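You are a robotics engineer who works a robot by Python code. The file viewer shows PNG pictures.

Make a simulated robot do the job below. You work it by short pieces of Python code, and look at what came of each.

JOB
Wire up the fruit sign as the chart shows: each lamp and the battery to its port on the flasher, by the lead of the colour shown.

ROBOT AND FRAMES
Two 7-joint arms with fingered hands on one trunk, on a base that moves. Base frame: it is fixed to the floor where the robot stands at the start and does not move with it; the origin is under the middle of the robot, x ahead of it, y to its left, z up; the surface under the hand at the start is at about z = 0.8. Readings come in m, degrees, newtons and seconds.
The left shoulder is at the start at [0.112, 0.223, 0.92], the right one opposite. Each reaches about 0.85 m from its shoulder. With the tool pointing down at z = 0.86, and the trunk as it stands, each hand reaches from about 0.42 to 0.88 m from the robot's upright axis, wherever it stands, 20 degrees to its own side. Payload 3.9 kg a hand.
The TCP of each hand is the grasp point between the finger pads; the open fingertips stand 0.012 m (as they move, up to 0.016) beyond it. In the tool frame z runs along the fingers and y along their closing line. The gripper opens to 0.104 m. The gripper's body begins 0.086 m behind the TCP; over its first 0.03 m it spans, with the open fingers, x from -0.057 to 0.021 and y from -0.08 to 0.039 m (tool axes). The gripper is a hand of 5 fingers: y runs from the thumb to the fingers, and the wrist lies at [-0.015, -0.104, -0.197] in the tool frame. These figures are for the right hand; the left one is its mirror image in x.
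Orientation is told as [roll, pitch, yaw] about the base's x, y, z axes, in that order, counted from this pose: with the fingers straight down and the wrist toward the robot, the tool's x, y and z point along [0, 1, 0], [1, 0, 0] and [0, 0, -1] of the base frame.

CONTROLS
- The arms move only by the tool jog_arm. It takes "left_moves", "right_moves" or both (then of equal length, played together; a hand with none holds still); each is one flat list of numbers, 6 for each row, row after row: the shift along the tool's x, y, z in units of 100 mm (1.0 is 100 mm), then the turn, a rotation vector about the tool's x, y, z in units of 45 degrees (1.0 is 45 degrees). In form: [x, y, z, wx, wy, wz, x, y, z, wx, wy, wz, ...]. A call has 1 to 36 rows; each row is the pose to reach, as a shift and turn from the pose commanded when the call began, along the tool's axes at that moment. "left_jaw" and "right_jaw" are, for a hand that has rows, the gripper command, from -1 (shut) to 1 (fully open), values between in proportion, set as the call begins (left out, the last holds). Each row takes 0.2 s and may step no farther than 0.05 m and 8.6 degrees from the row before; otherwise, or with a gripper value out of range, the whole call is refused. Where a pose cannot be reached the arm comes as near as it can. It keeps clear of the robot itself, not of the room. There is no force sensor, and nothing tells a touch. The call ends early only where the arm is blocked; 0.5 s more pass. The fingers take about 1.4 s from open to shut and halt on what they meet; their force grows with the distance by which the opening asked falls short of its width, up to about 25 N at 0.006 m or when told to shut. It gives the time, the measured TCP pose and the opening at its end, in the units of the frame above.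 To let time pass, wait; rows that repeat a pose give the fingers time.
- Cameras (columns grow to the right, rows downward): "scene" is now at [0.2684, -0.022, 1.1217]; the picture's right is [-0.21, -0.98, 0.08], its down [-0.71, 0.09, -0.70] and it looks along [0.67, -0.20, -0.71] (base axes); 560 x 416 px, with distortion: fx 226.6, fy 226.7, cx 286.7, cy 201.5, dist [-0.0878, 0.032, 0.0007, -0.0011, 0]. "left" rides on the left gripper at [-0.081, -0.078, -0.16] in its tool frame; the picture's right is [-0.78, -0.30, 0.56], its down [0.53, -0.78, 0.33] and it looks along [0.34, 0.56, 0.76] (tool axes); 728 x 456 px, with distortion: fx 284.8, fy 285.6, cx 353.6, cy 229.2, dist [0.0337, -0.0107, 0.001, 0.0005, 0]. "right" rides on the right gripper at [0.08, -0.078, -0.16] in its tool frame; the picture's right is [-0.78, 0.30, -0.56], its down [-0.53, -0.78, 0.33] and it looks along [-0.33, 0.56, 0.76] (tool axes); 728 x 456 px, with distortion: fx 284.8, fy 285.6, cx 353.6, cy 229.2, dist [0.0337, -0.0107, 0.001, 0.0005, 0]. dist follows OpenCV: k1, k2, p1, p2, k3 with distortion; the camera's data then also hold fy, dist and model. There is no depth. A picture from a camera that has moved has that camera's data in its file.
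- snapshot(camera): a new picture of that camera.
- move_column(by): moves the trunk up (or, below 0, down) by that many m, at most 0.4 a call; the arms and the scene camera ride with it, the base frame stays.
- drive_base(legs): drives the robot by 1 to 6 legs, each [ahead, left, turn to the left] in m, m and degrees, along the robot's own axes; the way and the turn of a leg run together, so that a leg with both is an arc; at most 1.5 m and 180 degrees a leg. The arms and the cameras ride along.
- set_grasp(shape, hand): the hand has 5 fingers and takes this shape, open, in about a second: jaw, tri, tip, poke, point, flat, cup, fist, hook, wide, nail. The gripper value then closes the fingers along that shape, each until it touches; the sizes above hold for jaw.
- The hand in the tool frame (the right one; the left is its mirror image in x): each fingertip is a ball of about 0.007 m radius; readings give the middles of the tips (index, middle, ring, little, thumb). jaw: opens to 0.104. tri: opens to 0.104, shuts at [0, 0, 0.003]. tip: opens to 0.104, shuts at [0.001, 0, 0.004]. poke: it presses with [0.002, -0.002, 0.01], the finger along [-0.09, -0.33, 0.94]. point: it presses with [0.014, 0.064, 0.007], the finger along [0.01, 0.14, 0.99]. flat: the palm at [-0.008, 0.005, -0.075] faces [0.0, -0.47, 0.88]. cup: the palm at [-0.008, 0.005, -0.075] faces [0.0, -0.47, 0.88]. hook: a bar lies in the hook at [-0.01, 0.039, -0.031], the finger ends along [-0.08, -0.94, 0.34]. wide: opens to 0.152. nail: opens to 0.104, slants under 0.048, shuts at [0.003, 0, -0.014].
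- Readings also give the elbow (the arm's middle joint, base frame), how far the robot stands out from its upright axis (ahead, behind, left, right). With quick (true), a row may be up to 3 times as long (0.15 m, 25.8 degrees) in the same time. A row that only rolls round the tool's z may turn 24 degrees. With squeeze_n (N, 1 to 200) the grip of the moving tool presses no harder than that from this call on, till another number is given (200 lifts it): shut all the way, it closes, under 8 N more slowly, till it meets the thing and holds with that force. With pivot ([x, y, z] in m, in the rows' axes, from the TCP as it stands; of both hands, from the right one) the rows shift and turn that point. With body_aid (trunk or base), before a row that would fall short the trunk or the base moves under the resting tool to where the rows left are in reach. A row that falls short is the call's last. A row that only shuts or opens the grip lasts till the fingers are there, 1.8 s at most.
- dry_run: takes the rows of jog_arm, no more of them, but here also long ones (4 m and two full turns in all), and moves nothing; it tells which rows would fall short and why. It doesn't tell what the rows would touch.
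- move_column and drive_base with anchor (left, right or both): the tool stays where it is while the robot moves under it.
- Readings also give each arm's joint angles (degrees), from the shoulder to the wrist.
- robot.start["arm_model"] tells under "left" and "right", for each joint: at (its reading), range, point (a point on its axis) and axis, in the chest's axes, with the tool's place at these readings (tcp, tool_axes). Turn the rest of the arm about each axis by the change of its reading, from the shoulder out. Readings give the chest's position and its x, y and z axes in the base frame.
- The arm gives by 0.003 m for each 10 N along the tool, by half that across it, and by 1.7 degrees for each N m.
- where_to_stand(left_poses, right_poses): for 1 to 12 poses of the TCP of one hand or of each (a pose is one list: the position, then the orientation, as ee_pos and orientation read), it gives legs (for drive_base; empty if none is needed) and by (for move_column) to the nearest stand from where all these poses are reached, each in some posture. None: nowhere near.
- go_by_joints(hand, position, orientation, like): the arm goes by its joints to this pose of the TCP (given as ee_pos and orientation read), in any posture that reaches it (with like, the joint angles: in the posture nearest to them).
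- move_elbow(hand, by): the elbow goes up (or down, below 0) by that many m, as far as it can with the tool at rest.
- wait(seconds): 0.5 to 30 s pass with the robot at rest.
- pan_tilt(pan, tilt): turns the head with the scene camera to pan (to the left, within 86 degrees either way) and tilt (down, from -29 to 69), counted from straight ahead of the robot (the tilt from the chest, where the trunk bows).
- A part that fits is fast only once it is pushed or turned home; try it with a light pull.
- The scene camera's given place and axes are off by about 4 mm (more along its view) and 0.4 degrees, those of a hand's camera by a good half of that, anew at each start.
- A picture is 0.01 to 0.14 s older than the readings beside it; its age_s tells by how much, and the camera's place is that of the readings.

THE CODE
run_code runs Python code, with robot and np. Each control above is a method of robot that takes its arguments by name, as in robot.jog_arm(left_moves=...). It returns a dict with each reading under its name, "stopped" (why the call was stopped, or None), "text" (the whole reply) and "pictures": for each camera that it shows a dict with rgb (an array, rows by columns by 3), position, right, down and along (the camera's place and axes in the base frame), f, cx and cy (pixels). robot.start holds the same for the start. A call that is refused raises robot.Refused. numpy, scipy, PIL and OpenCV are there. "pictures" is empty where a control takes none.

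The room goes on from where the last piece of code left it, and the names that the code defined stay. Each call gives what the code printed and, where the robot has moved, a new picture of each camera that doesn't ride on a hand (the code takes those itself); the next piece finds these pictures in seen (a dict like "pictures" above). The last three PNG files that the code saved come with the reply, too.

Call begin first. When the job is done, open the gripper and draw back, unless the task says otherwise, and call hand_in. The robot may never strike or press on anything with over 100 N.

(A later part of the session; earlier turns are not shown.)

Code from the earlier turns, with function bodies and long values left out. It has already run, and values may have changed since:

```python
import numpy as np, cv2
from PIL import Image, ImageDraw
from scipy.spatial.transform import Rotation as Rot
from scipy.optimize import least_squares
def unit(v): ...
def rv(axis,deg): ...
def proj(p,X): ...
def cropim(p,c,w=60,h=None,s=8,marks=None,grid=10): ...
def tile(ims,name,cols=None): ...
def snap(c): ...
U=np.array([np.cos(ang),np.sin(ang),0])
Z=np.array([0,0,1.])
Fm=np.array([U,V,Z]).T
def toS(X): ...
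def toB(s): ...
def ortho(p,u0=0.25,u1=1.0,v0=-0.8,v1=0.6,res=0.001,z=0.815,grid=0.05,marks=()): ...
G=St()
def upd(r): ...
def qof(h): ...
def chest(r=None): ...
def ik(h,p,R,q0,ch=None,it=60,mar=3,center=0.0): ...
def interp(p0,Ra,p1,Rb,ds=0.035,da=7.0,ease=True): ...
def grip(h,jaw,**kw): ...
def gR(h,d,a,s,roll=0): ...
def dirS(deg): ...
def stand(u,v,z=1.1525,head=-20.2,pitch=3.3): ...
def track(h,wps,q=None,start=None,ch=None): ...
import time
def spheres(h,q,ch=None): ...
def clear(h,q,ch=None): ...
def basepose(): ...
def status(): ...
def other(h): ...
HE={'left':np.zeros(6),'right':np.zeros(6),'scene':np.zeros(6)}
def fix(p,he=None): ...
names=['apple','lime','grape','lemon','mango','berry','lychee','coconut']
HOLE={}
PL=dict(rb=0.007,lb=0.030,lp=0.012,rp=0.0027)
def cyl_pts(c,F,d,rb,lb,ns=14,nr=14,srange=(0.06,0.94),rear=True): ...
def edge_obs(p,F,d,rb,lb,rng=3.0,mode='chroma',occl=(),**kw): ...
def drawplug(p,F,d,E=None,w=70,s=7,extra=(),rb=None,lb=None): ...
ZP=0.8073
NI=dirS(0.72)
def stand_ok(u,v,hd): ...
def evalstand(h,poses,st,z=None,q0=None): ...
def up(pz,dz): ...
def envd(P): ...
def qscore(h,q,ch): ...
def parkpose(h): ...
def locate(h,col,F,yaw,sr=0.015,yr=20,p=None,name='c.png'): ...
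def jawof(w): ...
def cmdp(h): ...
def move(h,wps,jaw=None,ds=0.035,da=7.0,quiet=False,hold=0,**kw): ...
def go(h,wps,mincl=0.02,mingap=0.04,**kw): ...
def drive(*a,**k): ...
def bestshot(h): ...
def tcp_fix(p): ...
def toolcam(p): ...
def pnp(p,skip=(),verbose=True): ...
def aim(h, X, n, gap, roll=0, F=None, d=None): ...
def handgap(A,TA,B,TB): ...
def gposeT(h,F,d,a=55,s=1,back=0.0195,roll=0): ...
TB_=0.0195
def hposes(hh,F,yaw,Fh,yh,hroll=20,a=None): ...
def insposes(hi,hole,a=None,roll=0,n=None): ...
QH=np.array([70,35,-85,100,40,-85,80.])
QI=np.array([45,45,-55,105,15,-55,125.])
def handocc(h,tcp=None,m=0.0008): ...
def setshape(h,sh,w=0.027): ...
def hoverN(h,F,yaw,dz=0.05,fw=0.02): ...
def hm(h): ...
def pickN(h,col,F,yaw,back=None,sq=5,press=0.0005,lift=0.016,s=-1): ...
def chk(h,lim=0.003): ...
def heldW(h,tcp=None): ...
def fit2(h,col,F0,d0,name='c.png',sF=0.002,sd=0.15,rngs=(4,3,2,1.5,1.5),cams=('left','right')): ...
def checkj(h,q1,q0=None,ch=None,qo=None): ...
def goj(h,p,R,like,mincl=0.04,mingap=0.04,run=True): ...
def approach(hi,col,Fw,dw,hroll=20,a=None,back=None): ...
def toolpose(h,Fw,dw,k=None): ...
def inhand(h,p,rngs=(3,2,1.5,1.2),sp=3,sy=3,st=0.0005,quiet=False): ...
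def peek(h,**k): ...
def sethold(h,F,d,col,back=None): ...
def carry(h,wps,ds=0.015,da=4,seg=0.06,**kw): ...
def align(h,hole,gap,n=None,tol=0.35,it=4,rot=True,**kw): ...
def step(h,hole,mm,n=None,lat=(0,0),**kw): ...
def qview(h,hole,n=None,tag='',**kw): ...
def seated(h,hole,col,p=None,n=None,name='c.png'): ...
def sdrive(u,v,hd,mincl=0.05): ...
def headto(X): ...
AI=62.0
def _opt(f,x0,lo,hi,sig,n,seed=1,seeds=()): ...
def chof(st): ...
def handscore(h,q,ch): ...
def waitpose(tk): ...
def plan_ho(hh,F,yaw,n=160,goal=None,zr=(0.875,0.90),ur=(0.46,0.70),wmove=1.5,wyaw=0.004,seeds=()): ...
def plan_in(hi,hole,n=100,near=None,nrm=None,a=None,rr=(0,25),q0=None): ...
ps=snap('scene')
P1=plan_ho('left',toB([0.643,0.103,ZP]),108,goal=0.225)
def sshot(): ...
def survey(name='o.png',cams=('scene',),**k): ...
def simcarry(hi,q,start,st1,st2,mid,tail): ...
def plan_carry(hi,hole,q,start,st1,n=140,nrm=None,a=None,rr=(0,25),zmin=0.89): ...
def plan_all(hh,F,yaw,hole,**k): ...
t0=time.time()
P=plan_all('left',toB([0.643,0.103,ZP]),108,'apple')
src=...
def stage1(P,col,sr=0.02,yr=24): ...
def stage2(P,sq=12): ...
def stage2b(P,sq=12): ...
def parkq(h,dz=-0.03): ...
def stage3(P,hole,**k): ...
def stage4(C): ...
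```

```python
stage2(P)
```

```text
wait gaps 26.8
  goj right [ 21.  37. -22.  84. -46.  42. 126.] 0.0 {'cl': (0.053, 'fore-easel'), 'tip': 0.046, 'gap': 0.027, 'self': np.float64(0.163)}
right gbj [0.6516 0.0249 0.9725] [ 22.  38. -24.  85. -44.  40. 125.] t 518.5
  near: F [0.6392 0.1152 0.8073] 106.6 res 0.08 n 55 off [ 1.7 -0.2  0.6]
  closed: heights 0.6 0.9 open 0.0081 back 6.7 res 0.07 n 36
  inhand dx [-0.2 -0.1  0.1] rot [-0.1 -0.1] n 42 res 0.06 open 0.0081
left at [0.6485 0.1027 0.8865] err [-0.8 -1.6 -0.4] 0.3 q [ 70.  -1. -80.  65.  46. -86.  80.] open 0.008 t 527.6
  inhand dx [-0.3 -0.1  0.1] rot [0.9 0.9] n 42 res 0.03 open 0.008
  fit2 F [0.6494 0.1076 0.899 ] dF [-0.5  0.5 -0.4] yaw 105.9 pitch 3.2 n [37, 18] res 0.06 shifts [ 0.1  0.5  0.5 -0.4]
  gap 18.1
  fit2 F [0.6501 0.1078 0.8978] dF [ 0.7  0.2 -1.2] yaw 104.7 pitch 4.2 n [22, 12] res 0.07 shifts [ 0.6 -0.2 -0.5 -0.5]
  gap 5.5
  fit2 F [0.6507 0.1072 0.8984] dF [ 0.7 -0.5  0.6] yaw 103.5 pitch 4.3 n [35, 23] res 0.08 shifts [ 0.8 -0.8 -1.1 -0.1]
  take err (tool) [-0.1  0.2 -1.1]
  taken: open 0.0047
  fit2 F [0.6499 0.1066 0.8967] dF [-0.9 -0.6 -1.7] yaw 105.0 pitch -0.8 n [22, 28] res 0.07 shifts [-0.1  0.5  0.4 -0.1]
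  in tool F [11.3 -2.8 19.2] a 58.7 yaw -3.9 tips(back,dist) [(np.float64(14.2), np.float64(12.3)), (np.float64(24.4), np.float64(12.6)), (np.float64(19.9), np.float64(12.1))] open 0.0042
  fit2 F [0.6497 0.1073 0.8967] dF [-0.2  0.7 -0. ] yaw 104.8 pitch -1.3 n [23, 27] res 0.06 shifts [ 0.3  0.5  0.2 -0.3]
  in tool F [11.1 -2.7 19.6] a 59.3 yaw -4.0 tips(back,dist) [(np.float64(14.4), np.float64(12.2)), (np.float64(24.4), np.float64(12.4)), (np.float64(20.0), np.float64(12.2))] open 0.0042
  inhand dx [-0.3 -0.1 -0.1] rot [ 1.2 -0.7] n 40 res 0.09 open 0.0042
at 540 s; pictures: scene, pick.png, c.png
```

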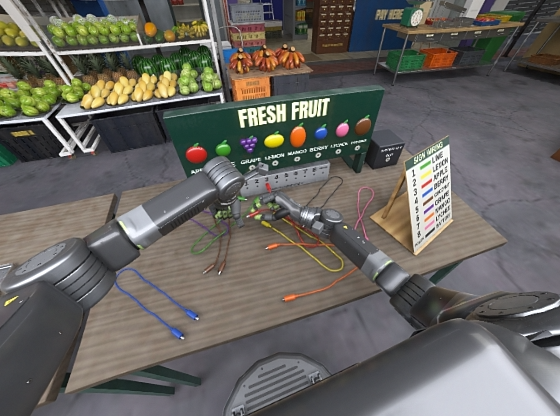

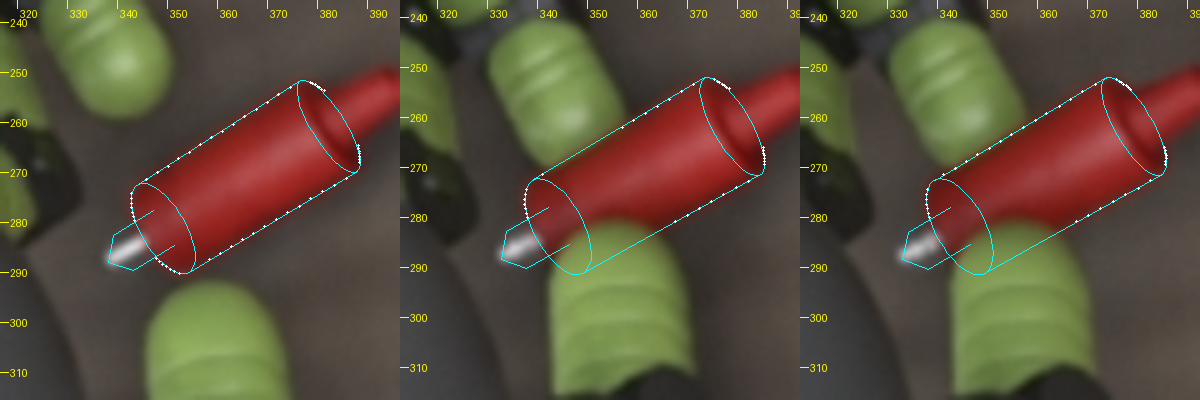

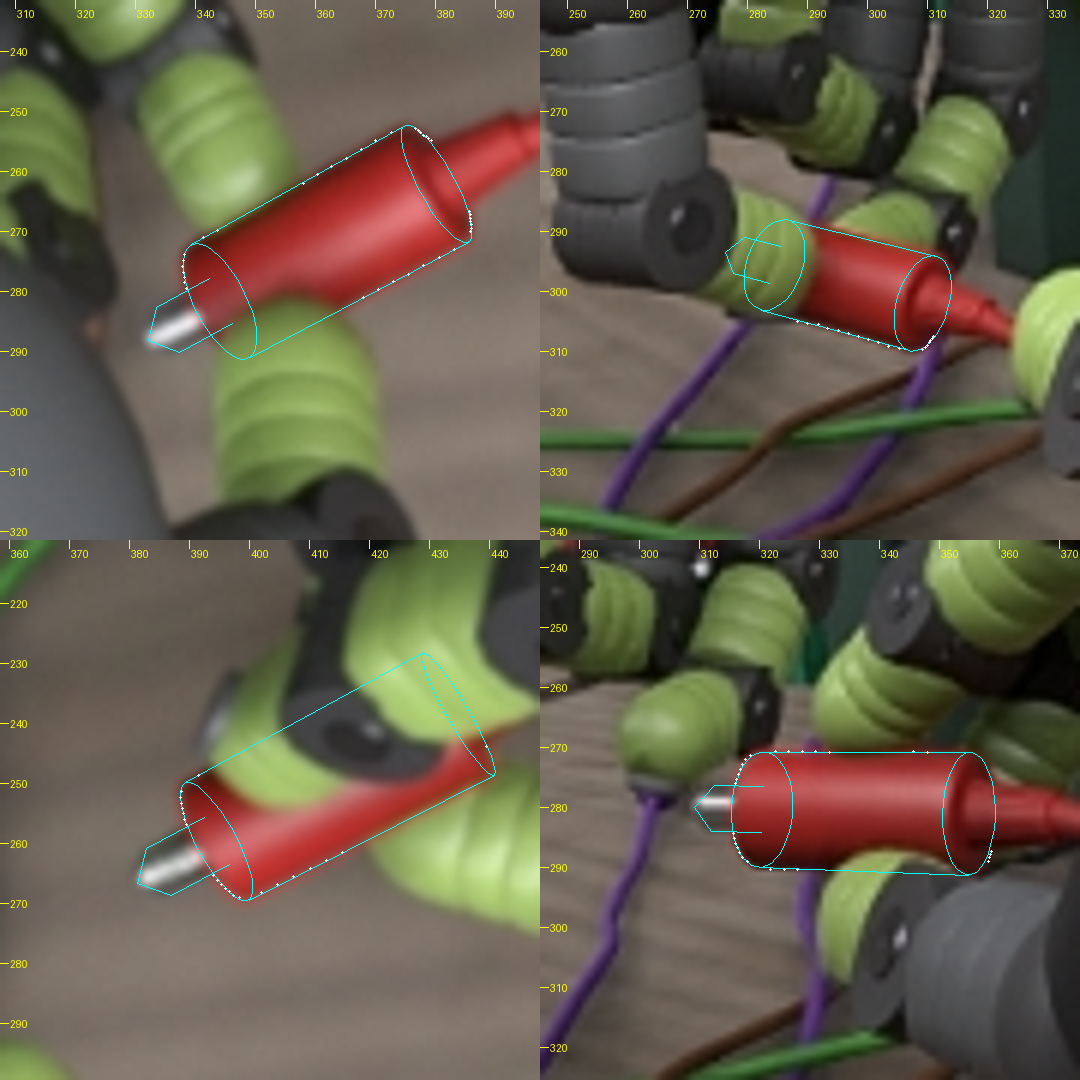

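```python
src=r'''
TB_=0.019
def chk(h,lim=None):
    lim=(0.003 if G.r[h+'_shape']=='nail' else 0.0003) if lim is None else lim
    if G.r[h+'_opening']<lim: raise Exception('plug lost: opening %.4f'%G.r[h+'_opening'])
def peek(h,**k):
    p=bestshot(h); F,d,E=inhand(h,p,**k); im=drawplug(toolcam(p),F,d,E,w=80,s=5); x=G.held[h]['x']
    if E['ok'].sum()<18 or abs(x[0])>0.004 or np.degrees(np.abs(x[3:])).max()>14:
        im.save('bad.png'); raise Exception('plug moved in the hand')
    chk(h); return im
'''
open('h18.py','a').write(src); exec(src)
C=stage3(P,'apple')
if C['sc']>0.4: stage4(C)
```

```text
goj left [ 68.  79. -36. 131.  75. -74.  95.] 0.0 {'cl': (0.162, 'palm-sign'), 'tip': 0.149, 'gap': 0.126, 'self': np.float64(0.178)}
left gbj [0.5272 0.4331 1.2129] [ 65.  79. -34. 131.  74. -74.  95.] t 545.5
  inhand dx [-0.2  0.5 -0.4] rot [-1.8 -4. ] n 40 res 0.07 open 0.0035
carry: stand [ 0.056  0.158 32.094] roll 7 mid [0.672 0.163 0.908] 39 score 0.72
     right [ 17.   7. -42. 105. -34. -65. 127.] (0.088, 'elbow-table')
     right [  2.  29. -16. 117. -28. -70. 137.] (0.087, 'elbow-table')
     right [ 36.   1. -19.  80. -54. -99. 149.] (0.095, 'elbow-table')
     right [ 47.   2. -16.  57. -50. -87. 156.] (0.077, 'palm-sign')
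  carry check {'q': array([ 12.5239,  -2.4183, -35.6817, 100.2066, -42.5343, -66.9296, 124.1492]), 'err': np.float64(0.0002), 'mar': 21, 'cl': (0.044, 'wrist-table'), 'gap': 0.253}
  inhand dx [-0.   0.5 -0.3] rot [-4.5 -3.9] n 41 res 0.1 open 0.0035
  inhand dx [ 0.1  0.6 -0.3] rot [-6.6 -3.3] n 40 res 0.11 open 0.0034
  inhand dx [ 0.1  0.6 -0.3] rot [-7.4 -2.9] n 40 res 0.1 open 0.0034
  inhand dx [ 0.2  0.6 -0.3] rot [-7.8 -2.8] n 40 res 0.1 open 0.0034
  t 557.4 [ 18.   4. -43. 101. -38. -73. 131.]
base [ 0.056  0.16  32.6  ] t 564.3
  inhand dx [ 0.2  0.6 -0.3] rot [-8.3 -2.7] n 40 res 0.09 open 0.0034
  carry check {'q': array([ 45.9523,  -0.6954, -17.728 ,  50.8618, -54.8566, -91.77  , 166.8634]), 'err': np.float64(0.0002), 'mar': 5, 'cl': (0.069, 'elbow-table'), 'gap': 0.367}
  inhand dx [ 0.1  0.5 -0.2] rot [-8.1 -2.8] n 40 res 0.09 open 0.0034
  inhand dx [ 0.1  0.6 -0.3] rot [-8.3 -2.6] n 40 res 0.09 open 0.0034
  inhand dx [ 0.2  0.6 -0.3] rot [-8.1 -2.8] n 40 res 0.1 open 0.0034
  t 571.4 [ 45.  -1. -17.  53. -56. -92. 166.]
  pnp ['apple', 'lime', 'grape', 'p2'] shift [ 0.3 -0.4 -0. ] rot [-0.01  0.01  0.02] res 0.08
  inhand dx [ 0.2  0.7 -0.3] rot [-8.6 -2.7] n 40 res 0.1 open 0.0034
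  tip-hole (in,left,up) [-18.74  -0.22  -1.33] face gap 28.54 dir [ 0.2 -0.2] lag [-0.6 -0.3 -1.3]
  pnp ['apple', 'lime', 'grape'] shift [-0.2  0.2 -0.2] rot [-0.02  0.03  0.03] res 0.06
  inhand dx [ 0.3  0.7 -0.3] rot [-8.7 -2.8] n 40 res 0.12 open 0.0034
  tip-hole (in,left,up) [-9.07  0.41 -0.49] face gap 18.87 dir [ 0.4 -0.3] lag [-0.5  0.  -1.7]
  pnp ['apple', 'lime', 'grape'] shift [-0.2  0.2 -0.2] rot [-0.02  0.03  0.04] res 0.06
  inhand dx [ 0.2  0.7 -0.3] rot [-8.6 -2.9] n 40 res 0.11 open 0.0034
  tip-hole (in,left,up) [-9.13  0.64 -0.4 ] face gap 18.93 dir [ 0.5 -0.3] lag [-0.5  0.2 -1.6]
  pnp ['apple', 'lime', 'grape'] shift [ 0.2 -0.2 -0.4] rot [0.01 0.01 0.03] res 0.05
  inhand dx [ 0.3  0.7 -0.3] rot [-8.9 -2.9] n 40 res 0.14 open 0.0034
  tip-hole (in,left,up) [-4.05  0.85  0.8 ] face gap 13.85 dir [ 0.6 -0.5] lag [-1.9  1.  -0.7]
  pnp ['apple', 'lime', 'grape'] shift [0.1 0.1 0.1] rot [-0.03  0.    0.06] res 0.05
  inhand dx [ 0.2  0.7 -0.3] rot [-9.2 -2.7] n 40 res 0.13 open 0.0034
  tip-hole (in,left,up) [-1.59 -0.62 -1.32] face gap 11.39 dir [ 0.3 -0.8] lag [-0.5  0.4 -2. ]
  pnp ['apple', 'lime', 'grape'] shift [ 0.1 -0.2 -0.5] rot [0.02 0.01 0.04] res 0.05
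  inhand dx [ 0.3  0.6 -0.3] rot [-8.9 -2.9] n 39 res 0.13 open 0.0034
  tip-hole (in,left,up) [-3.23 -0.01  0.38] face gap 13.03 dir [ 0.5 -0.5] lag [-1.3  0.3 -1.5]
  pnp ['apple', 'lime', 'grape'] shift [ 0.1 -0.5 -0.6] rot [0.01 0.02 0.05] res 0.08
  inhand dx [ 0.2  0.7 -0.3] rot [-9.  -2.9] n 40 res 0.13 open 0.0034
  tip-hole (in,left,up) [-2.7  -0.15  0.63] face gap 12.5 dir [ 0.5 -0.6] lag [-1.1  0.2 -0.9]
  q [ 48.  -1. -17.  47. -55. -90. 167.] (0.094, 'palm-sign')
at 578 s; pictures: scene, carry.png, c.png
```

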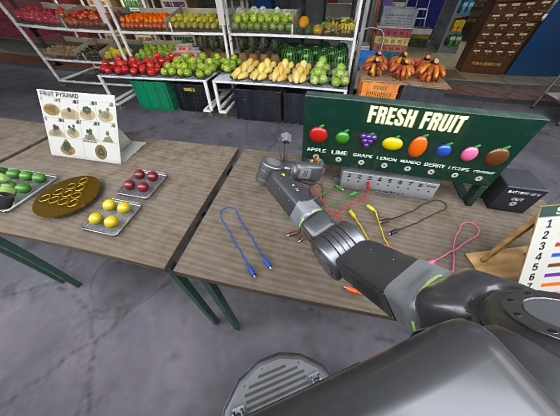

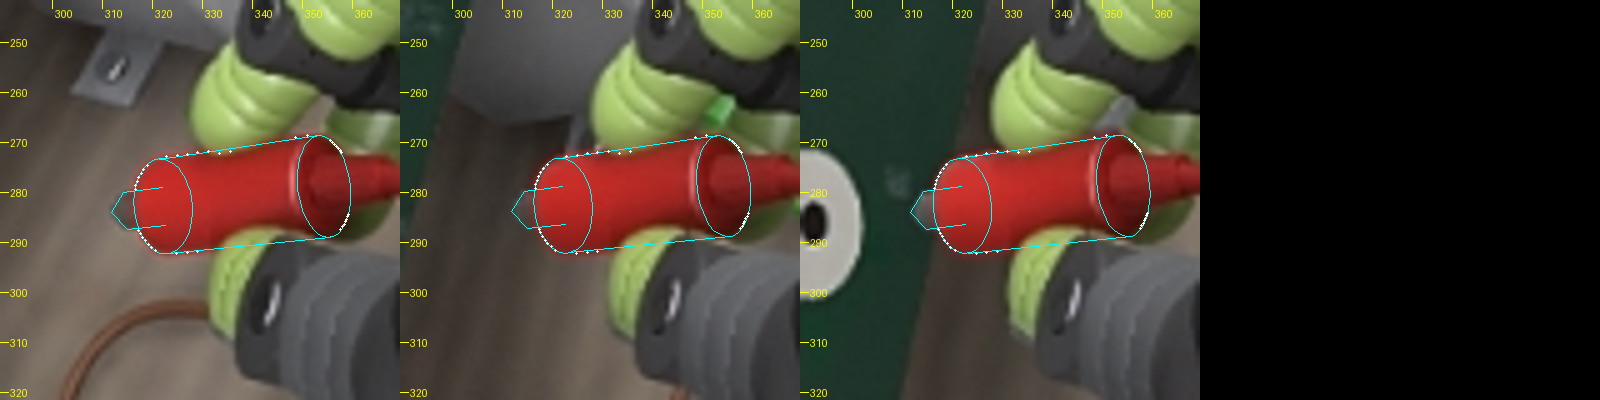

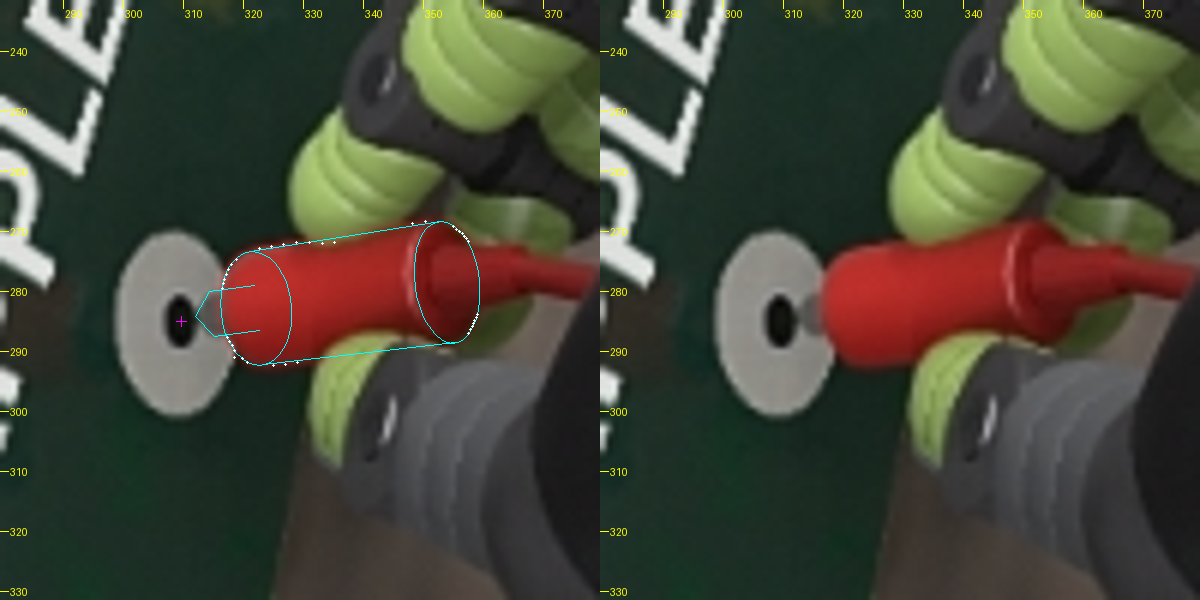

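```python
src=r'''
def insert(h,hole,n=None,maxlag=9):
    G.sims=[]; L=qview(h,hole,n,tag='start'); l0=L['lag'][0]; x0=L['x'][0]; home=0; ok=False; stuck=0
    for k in range(26):
        lat=(0,0)
        if L['gap']>10.3: lat=tuple(np.clip(-0.6*L['tip'][1:],-0.8,0.8))
        g=L['gap']; L=step(h,hole,1.5,n,lat); lag=l0-L['lag'][0]
        if L['gap']<1.5 and g-L['gap']<0.45:
            home+=1
            if home>=2: ok=True; break
        if L['gap']>7.6 and lag>4: print('  blocked at the mouth'); break
        if lag>maxlag or x0-L['x'][0]>0.005 or np.abs(L['tip'][1:]).max()>3: print('  too much lag, slip or drift'); break
    G.l0=l0; tile(G.sims[-8:],'c.png',cols=4); print('  home' if ok else '  NOT home'); return ok
def release(h,hole,n=None,pull=True):
    n=NI if n is None else n; col=G.held[h]['col']; L=G.last
    L=step(h,hole,-(G.l0-L['lag'][0])-0.5,n)
    if pull:
        g=L['gap']; L=step(h,hole,-2.0,n); print('  light pull: gap %.1f -> %.1f'%(g,L['gap']))
        if L['gap']>g+1.0: raise Exception('came loose')
        step(h,hole,1.5,n)
    grip(h,jawof(0.025)); G.filled.add(hole); H=G.held.pop(h); pc,Rc=cmdp(h)
    u_=unit(np.cross(n,Rc[:,1])); u_*=np.sign(u_[2])
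    move(h,[(pc-n*0.008+u_*0.004,Rc),(pc-n*0.022+u_*0.022,Rc),(pc-n*0.06+u_*0.03+Z*0.012,Rc)],ds=0.01,quiet=True)
    return seated(h,hole,col,n=n,name='s.png')
'''
open('h18.py','a').write(src); exec(src)
if insert('right','apple'): release('right','apple')
```

```text
start gap 12.6 tip [0.1 0.9] dir [ 0.4 -0.6] lag [-1.2  0.5 -0.7] slip [ 0.2  0.7 -0.3] [-9.  -2.8] holes 2 n 40 open 0.0034
   +1.5 gap 10.9 tip [-1.  -0.4] dir [ 0.2 -0.9] lag [-1.  -0.4 -1.3] slip [ 0.2  0.7 -0.3] [-9.3 -2.6] holes 2 n 40 open 0.0034
   +1.5 gap 9.4 tip [0.1 0.9] dir [ 0.4 -1.2] lag [-1.1 -0.  -0. ] slip [ 0.3  0.7 -0.3] [-9.6 -2.7] holes 2 n 39 open 0.0034
   +1.5 gap 8.2 tip [0.1 0.3] dir [ 0.1 -0.7] lag [-1.2  0.1 -1. ] slip [ 0.2  0.6 -0.3] [-9.  -2.5] holes 2 n 40 open 0.0034
   +1.5 gap 7.5 tip [0.3 0.5] dir [-0.8 -1.4] lag [-1.9  0.8 -0.4] slip [ 0.1  0.7 -0.3] [-9.6 -1.6] holes 2 n 38 open 0.0034
   +1.5 gap 7.0 tip [0.3 0.5] dir [ 0.  -1.8] lag [-2.9  0.6 -0.3] slip [ 0.   0.9 -0.4] [-10.2  -2.3] holes 2 n 38 open 0.002
   +1.5 gap 6.5 tip [0.5 0.8] dir [ 1.  -4.1] lag [-3.4  0.6  1.1] slip [-0.4  1.2 -0.6] [-12.7  -3.1] holes 2 n 38 open 0.0016
   +1.5 gap 5.3 tip [-0.   0.5] dir [ 1.2 -3.6] lag [-3.5 -0.1  0.5] slip [-0.6  1.1 -0.6] [-12.1  -3.4] holes 2 n 39 open 0.0016
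   +1.5 gap 5.0 tip [0.2 0.6] dir [ 1.7 -3.1] lag [-4.5 -0.2  0.4] slip [-0.8  1.1 -0.5] [-11.6  -3.9] holes 2 n 38 open 0.0016
   +1.5 gap 4.5 tip [-0.2  0.1] dir [ 1. -5.] lag [-5.2 -0.1  0.9] slip [-1.1  1.1 -0.5] [-13.4  -3. ] holes 2 n 38 open 0.0016
   +1.5 gap 4.5 tip [0.1 0.2] dir [ 1.9 -4.9] lag [-6.4 -0.3  0.9] slip [-1.4  1.1 -0.5] [-13.4  -3.9] holes 2 n 37 open 0.0016
   +1.5 gap 3.9 tip [0.2 0.1] dir [ 3.5 -3.2] lag [-5.3 -0.5 -0.4] slip [-3.4  1.4 -0.7] [-11.9  -5.7] holes 2 n 39 open 0.0013
   +1.5 gap 2.9 tip [-0.3 -0.7] dir [ 5.  -2.2] lag [-3.8 -1.2 -1.9] slip [-5.2  1.7 -1.1] [-11.   -7.4] holes 2 n 40 open 0.0009
  too much lag, slip or drift
  NOT home
at 587 s; pictures: scene, c.png
```

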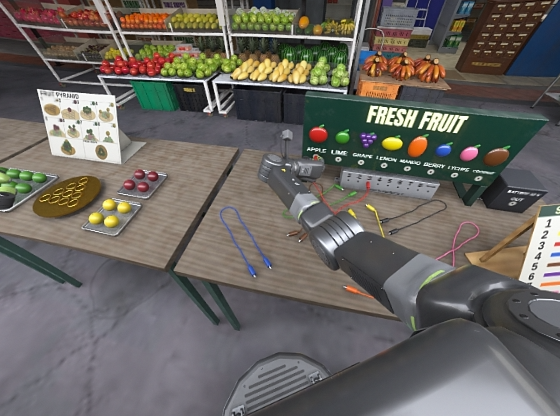

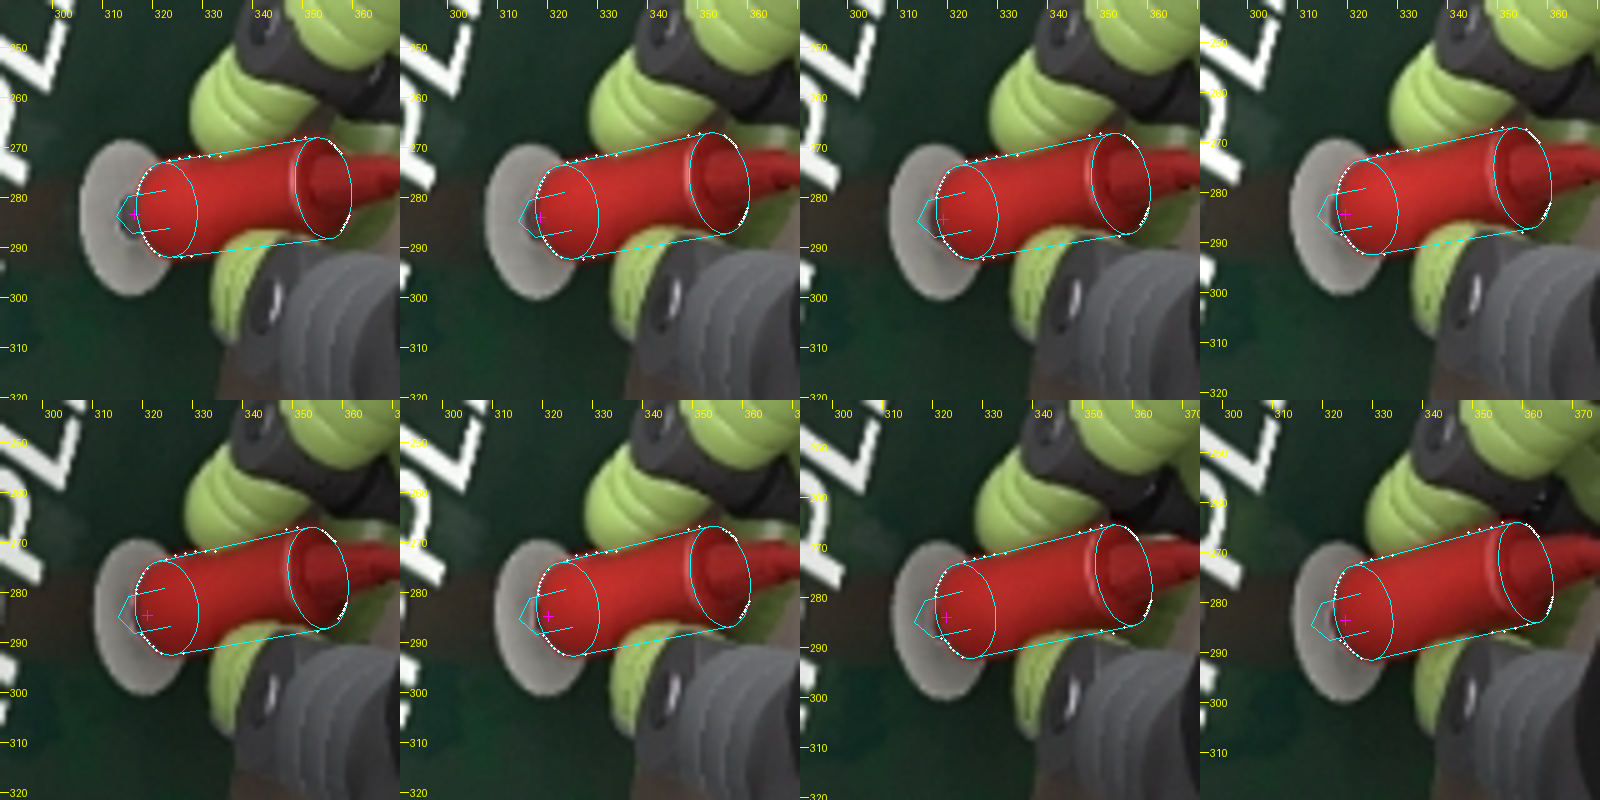

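```python
G.sims=[]; L=step('right','apple',-2.5)
grip('right',jawof(0.025))
src=r'''
def insock(h,hole,col,gap=0.004,n=None,name='c.png',ang=(0,0)):
    n=NI if n is None else n; p,used=pnp(bestshot(h),skip=(hole,),verbose=False); X=HOLE[hole]; l=np.cross(Z,n)
    def f(x):
        d=unit(n+l*x[1]+Z*x[2]); return X-d*x[0]+l*x[3]+Z*x[4],d,PL['rb'],PL['lb']
    x=np.array([gap,ang[0],ang[1],0,0]); tc=tcp_fix(p); c0=p['position']; occ=[o for o in handocc(h,tc,0.0003) if np.linalg.norm(o[0]-c0)<np.linalg.norm(X-n*0.015-c0)+0.004]
    for rng in (5,4,3,2,1.5,1.2):
        F,d=f(x)[:2]; e=edge_obs(p,F,d,PL['rb'],PL['lb'],rng,'lum' if col=='black' else 'chroma',occ)
        def res(x):
            m=proj(p,cyl_pts(c0,*f(x))[0]); z=(((m-e['xy'])*e['n']).sum(1)*e['w'])[e['ok']]/0.45; c=max(0.8,rng*0.7)
            return np.r_[np.sign(z)*c*np.sqrt(np.log1p((z/c)**2)),(x[0]-gap)/0.005,x[1]/0.05,x[2]/0.07,x[3]/0.0003,x[4]/0.0003]
        s=least_squares(res,x,x_scale=0.001,max_nfev=20); x=s.x
    F,d=f(x)[:2]; print('  in socket',hole,'gap %.1f'%(x[0]*1000),'tilt(left,up)',np.degrees(x[1:3]).round(1),'off',(x[3:]*1000).round(1),'n',e['ok'].sum(),'res',round(float(np.median(abs(s.fun[:-5]))*0.45),2),'holes',len(used))
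    G.vim=drawplug(p,F,d,e,w=90,s=7,extra=[proj(p,X)]); G.lastp=p
    if name: tile([G.vim,Image.fromarray(p['rgb'])],name)
    return F,d,tc,x[0]*1000
'''
open('h18.py','a').write(src); exec(src)
F,d,tc,g=insock('right','apple','red')
```

```text
-2.5 gap 2.8 tip [-0.3 -0.5] dir [ 4.9 -1.8] lag [-1.5 -1.2 -1.9] slip [-5.   1.7 -1.1] [-10.6  -7.3] holes 2 n 38 open 0.0005
  in socket apple gap 4.4 tilt(left,up) [ 3.1 -6.4] off [0.  0.2] n 56 res 0.13 holes 2
at 589 s; pictures: scene, c.png
```

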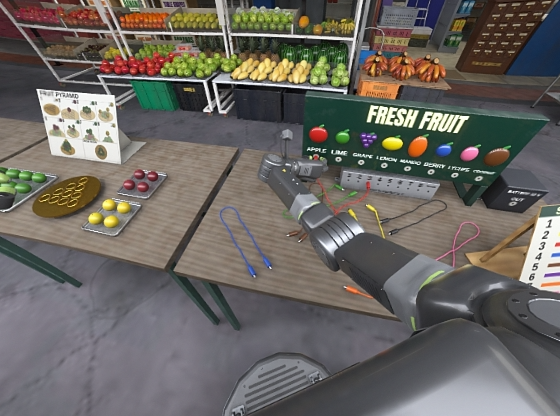

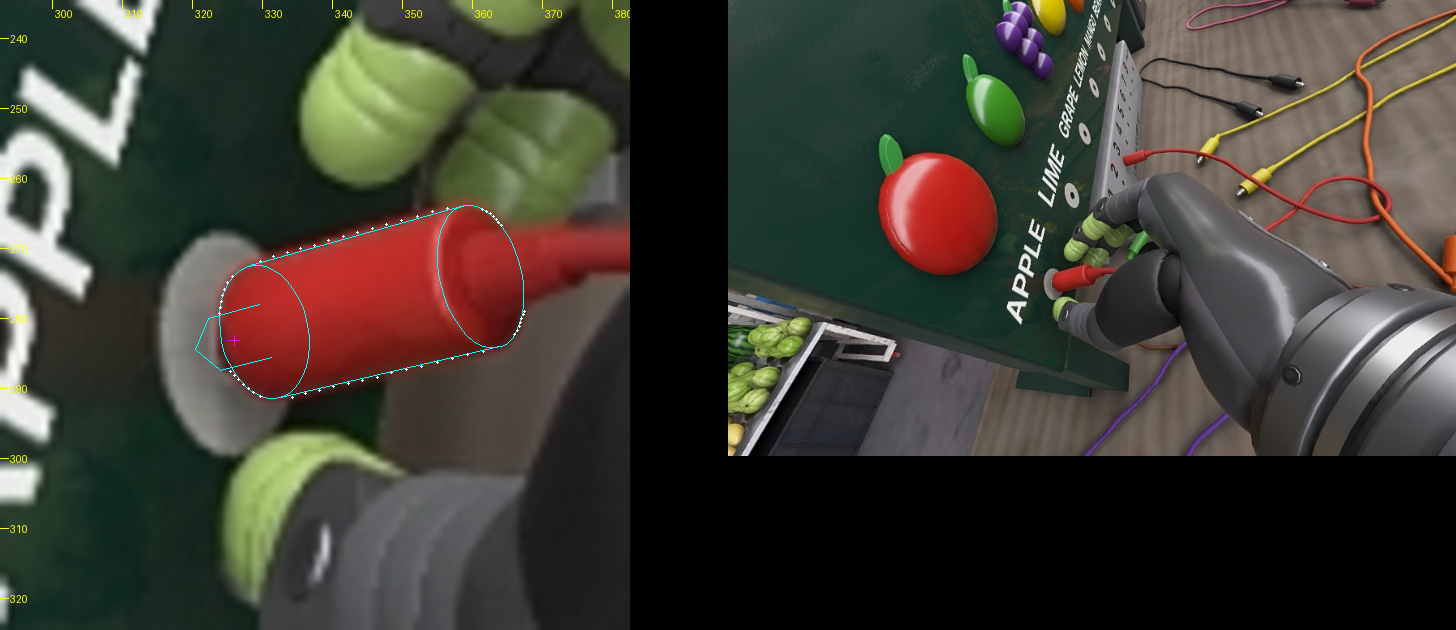

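```python
src=r'''
def regrip(h,hole,col,F,d,tc,a=50,back=0.019,roll=0,sq=16,n=None):
    n=NI if n is None else n
    for k in range(3):
        tk=gposeT(h,F,d,a,1,back,roll); pc,Rc=cmdp(h); e=tk[0]-tc[0]; dR=tk[1]@tc[1].T
        print('  regrip err',(e@Fm*1000).round(1),round(np.degrees(Rot.from_matrix(dR).magnitude()),1))
        if k and np.linalg.norm(e)<0.0009: break
        go(h,(pc+e,dR@Rc),ds=0.004,da=4,quiet=True,mincl=0.012)
        F,d,tc,g=insock(h,hole,col,float((HOLE[hole]-F)@n),n,name=None,ang=(d@np.cross(Z,n),d[2]))
    grip(h,-1,squeeze_n=7); upd(robot.wait(seconds=0.5))
    F,d,tc,g=insock(h,hole,col,g/1000,n,name=None,ang=(d@np.cross(Z,n),d[2]))
    ang=np.degrees(np.arccos(min(1,d@n)))
    if ang>1.5:
        dR=rv(np.cross(d,n),ang); pc,Rc=cmdp(h); piv=HOLE[hole]
        move(h,(pc+piv+dR@(tc[0]-piv)-tc[0],dR@Rc),ds=0.002,da=2.5,quiet=True)
        F,d,tc,g=insock(h,hole,col,g/1000,n,name=None)
    grip(h,-1,squeeze_n=sq); upd(robot.wait(seconds=0.5))
    F,d,tc,g=insock(h,hole,col,g/1000,n,ang=(d@np.cross(Z,n),d[2]))
    sethold(h,tc[1].T@(F-tc[0]),tc[1].T@d,col,back); print('  a',round(G.held[h]['a']),'open',G.r[h+'_opening'],G.r[h+'_fingertips'][:2],G.r[h+'_fingertips'][4])
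'''
open('h18.py','a').write(src); exec(src)
regrip('right','apple','red',F,d,tc,roll=C['roll'])
```

```text
regrip err [-5.7 -2.   4.6] 25.5
  in socket apple gap 5.7 tilt(left,up) [-0.3 -6.1] off [-0.   0.2] n 56 res 0.12 holes 1
  regrip err [-1.9  0.6  0.6] 3.2
  in socket apple gap 6.0 tilt(left,up) [-1.1 -7.3] off [0.3 0.2] n 56 res 0.19 holes 1
  regrip err [-0.  -0.2 -0.1] 1.2
  in socket apple gap 5.3 tilt(left,up) [-0.  -1.8] off [0.1 0. ] n 25 res 0.12 holes 1
  in socket apple gap 5.5 tilt(left,up) [ 1.4 -2.2] off [0. 0.] n 27 res 0.08 holes 1
  in socket apple gap 5.5 tilt(left,up) [ 1.9 -1.6] off [0. 0.] n 27 res 0.07 holes 1
  a 48 open 0.0064 [[0.0089, 0.0075, 0.0041], [-0.0092, 0.0116, 0.0038]] [0.0006, -0.0117, 0.0029]
at 596 s; pictures: scene, c.png
```

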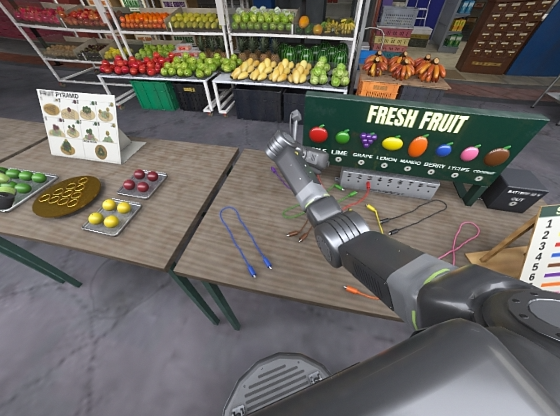

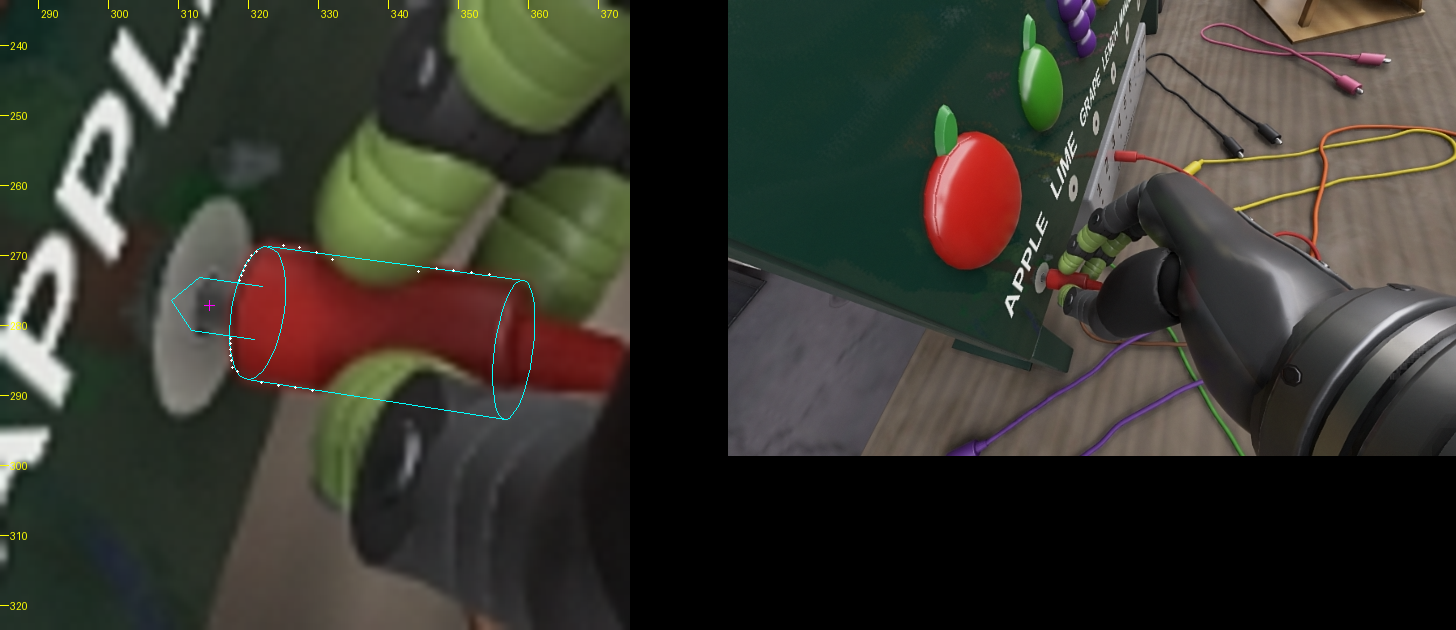

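```python
ok=insert('right','apple')
```

```text
start gap 5.6 tip [0.4 0.5] dir [ 2.3 -0.8] lag [-0.4 -0.1 -1.2] slip [-0.2 -0.1 -0.2] [ 0.7 -0.5] holes 1 n 35 open 0.0064
   +1.5 gap 5.7 tip [ 0.2 -0. ] dir [ 2.  -0.8] lag [-1.8  0.  -1.7] slip [-0.3  0.  -0.2] [ 0.8 -0.2] holes 1 n 35 open 0.0064
   +1.5 gap 5.7 tip [0.6 0.7] dir [ 2.1 -1.5] lag [-2.8  0.4 -0.6] slip [-0.9  0.1 -0.1] [ 0.2 -0.3] holes 1 n 34 open 0.0056
   +1.5 gap 5.8 tip [0.8 1.1] dir [ 1.6 -2.3] lag [-3.8  1.   0.3] slip [-1.4  0.2 -0. ] [-0.6  0.4] holes 1 n 33 open 0.0056
   +1.5 gap 5.6 tip [0.8 0.9] dir [ 1.6 -2.3] lag [-5.   0.9  0.1] slip [-1.5  0.2 -0. ] [-0.6  0.4] holes 1 n 33 open 0.0056
   +1.5 gap 5.1 tip [1.1 1.6] dir [ 1.7 -1.9] lag [-5.5  1.1  0.5] slip [-2.1  0.1 -0. ] [-0.1  0.1] holes 1 n 32 open 0.0057
   +1.5 gap 4.6 tip [1.1 1.5] dir [ 2.3 -2.3] lag [-6.   0.8  0.7] slip [-2.5 -0.   0.1] [-0.5 -0.4] holes 1 n 32 open 0.0057
   +1.5 gap 4.5 tip [1.1 1.6] dir [ 2.1 -2.3] lag [-7.4  0.9  0.8] slip [-2.5 -0.   0.1] [-0.5 -0.2] holes 1 n 32 open 0.0057
   +1.5 gap 1.1 tip [0.8 1.3] dir [ 2.5 -2.3] lag [-6.   0.3  0.5] slip [-2. -0. -0.] [-0.7 -0.6] holes 1 n 31 open 0.0057
   +1.5 gap 0.3 tip [0.9 1. ] dir [ 1.4 -2.6] lag [-6.8  0.8  0.5] slip [-1.9 -0.2  0.2] [-0.8  0.6] holes 1 n 32 open 0.005
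   +1.5 gap 0.1 tip [0.6 0.5] dir [ 1.2 -2.4] lag [-7.6  0.4 -0.1] slip [-2.4 -0.4  0.3] [-0.6  0.7] holes 1 n 33 open 0.0049
   +1.5 gap 0.4 tip [1.1 1.3] dir [ 0.8 -1.9] lag [-8.8  0.8  0.4] slip [-3.1 -0.6  0.3] [0.1 1.1] holes 1 n 31 open 0.005
  home
at 602 s; pictures: scene, c.png
```

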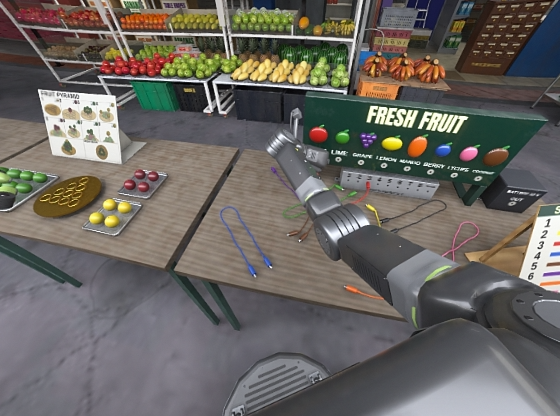

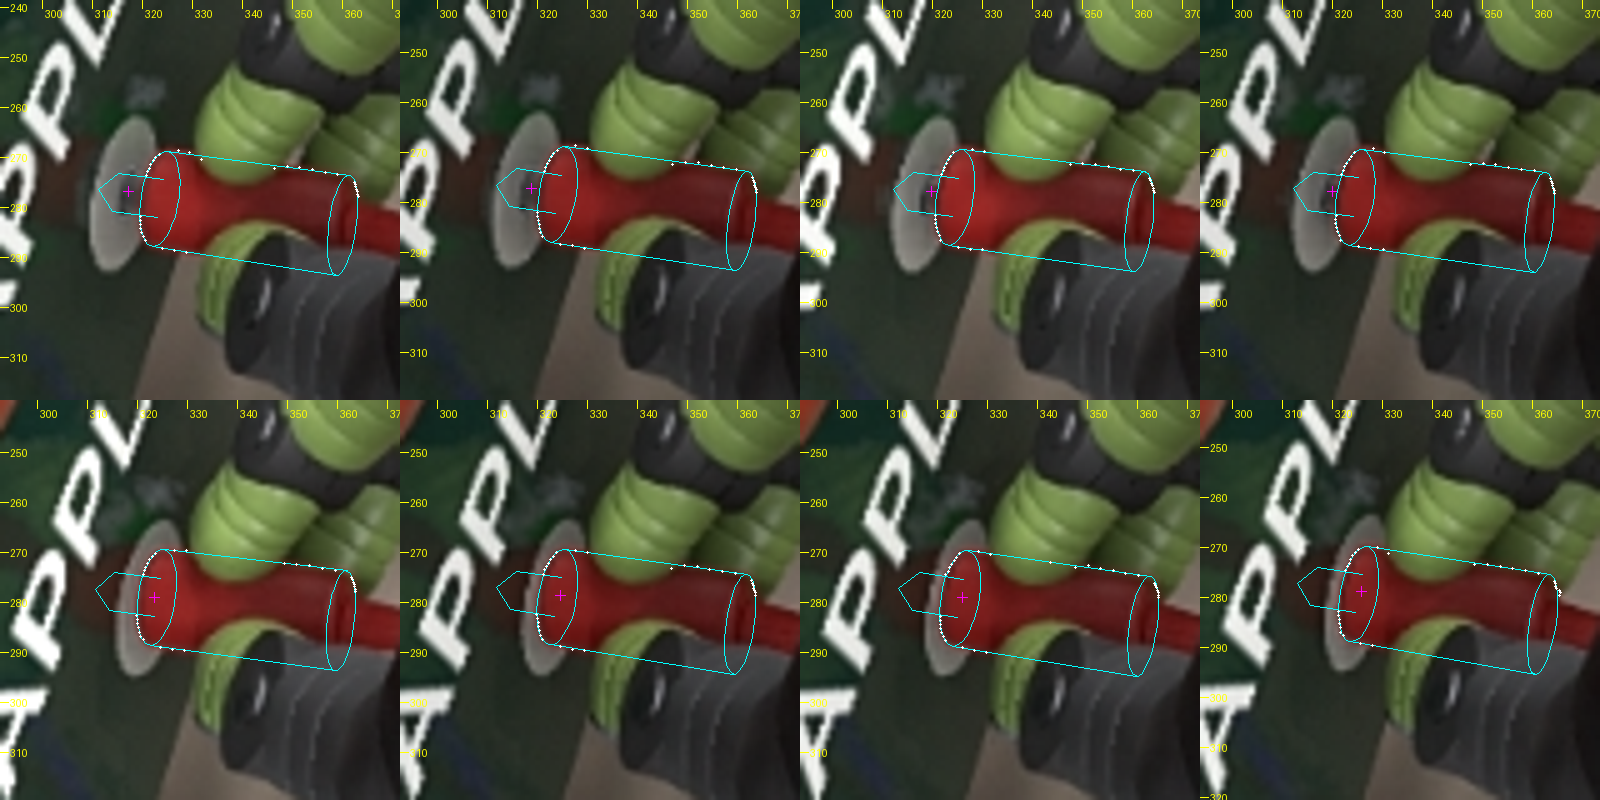

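```python
release('right','apple')
AC=48.0; AI=52.0; HB=0.0065
src=r'''
AC=48.0; AI=52.0; HB=0.0065
def retreat(h,dz=0.10,du=0.06):
    pc,Rc=cmdp(h); s=toS(pc); go(h,[(pc-U*du+Z*0.02,None),(toB([s[0]-du-0.02,s[1],max(s[2]+dz,1.06)]),None)],quiet=True)
'''
open('h18.py','a').write(src); exec(src)
retreat('right'); status()
```

```text
-8.8 gap 0.1 tip [0.6 0.7] dir [-0.3 -1.4] lag [-0.9  1.  -0.4] slip [-1.8 -0.4  0.2] [0.2 2.4] holes 1 n 33 open 0.005
   -2.0 gap 0.1 tip [0.6 1. ] dir [-0.2 -0.6] lag [ 0.7  1.3 -0.6] slip [-1.4 -0.2  0.1] [0.9 2.2] holes 1 n 33 open 0.0055
  light pull: gap 0.1 -> 0.1
   +1.5 gap 0.1 tip [0.6 0.9] dir [-0.3 -0.8] lag [-0.5  1.2 -0.5] slip [-1.7 -0.3  0.2] [0.7 2.3] holes 1 n 33 open 0.0051
  seated? apple red gap 0.1 n 56 res 0.16 holes 2
base [ 0.056  0.16  32.5  ] chest z 1.2226 gap 0.309
  left [0.2677 0.6101 1.2121] [ 66.  79. -34. 131.  75. -75.  95.] (0.469, 'palm-table') open 0.0275
  right [0.6646 0.2174 1.0821] [  45.  -11.   -7.   94.  -63. -115.  112.] (0.145, 'elbow-table') open 0.0261
at 612 s; pictures: scene, s.png
```

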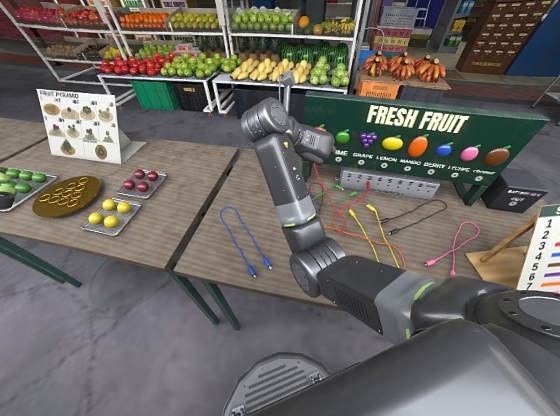

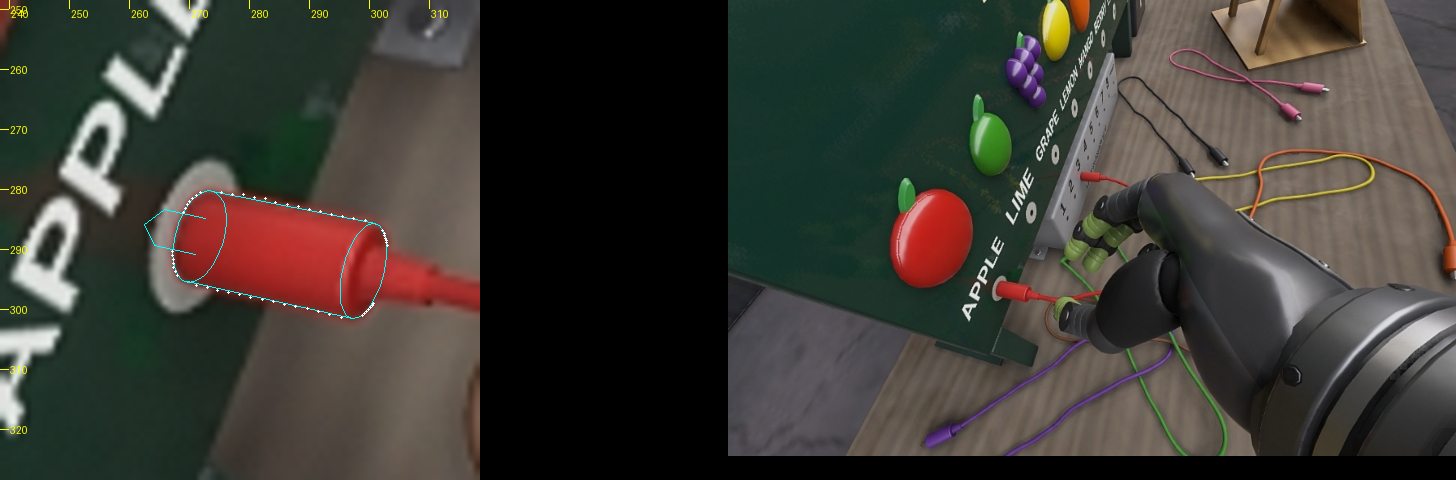

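```python
src=r'''
def topark(h):
    best=None; ch=chest()
    for like in ([70,78,-35,128,76,-78,92],[45,60,-15,130,62,-88,85],[90,80,-55,128,80,-75,94]):
        for dz in (-0.03,0.03):
            p,R=parkq(h,dz); q,e=ik(h,p,R,like,mar=4); c=checkj(h,q); s=min(c['cl'][0],c['tip'],c['gap'],0.08)
            if e<0.002 and (best is None or s>best[0]+0.005): best=(s,p,R,q)
    goj(h,*best[1:],mincl=0.035)
'''
open('h18.py','a').write(src); exec(src)
pc,Rc=cmdp('right'); go('right',(toB([0.6,0.1,1.14]),gR('right',dirS(60),48,1)))
sdrive(0.04,0.14,5); topark('right'); headto(toB([0.62,0.0,0.8]))
survey()
```

```text
right at [0.5981 0.0991 1.1393] err [-1.9 -0.9 -0.7] 0.1 q [  44.  -10.   32.  141.  -15. -115.   30.] open 0.0261 t 615.3
  sweep (0.119, 'right palm-easel')
base [0.04  0.139 4.6  ] t 618.2
  goj right [ 67.  81. -35. 130.  75. -73.  94.] 0.0 {'cl': (0.119, 'palm-easel'), 'tip': 0.108, 'gap': 0.41, 'self': np.float64(0.069)}
right gbj [ 0.4799 -0.0977  1.2112] [ 64.  80. -32. 131.  75. -74.  94.] t 621.9
at 623 s; pictures: scene, o.png
```

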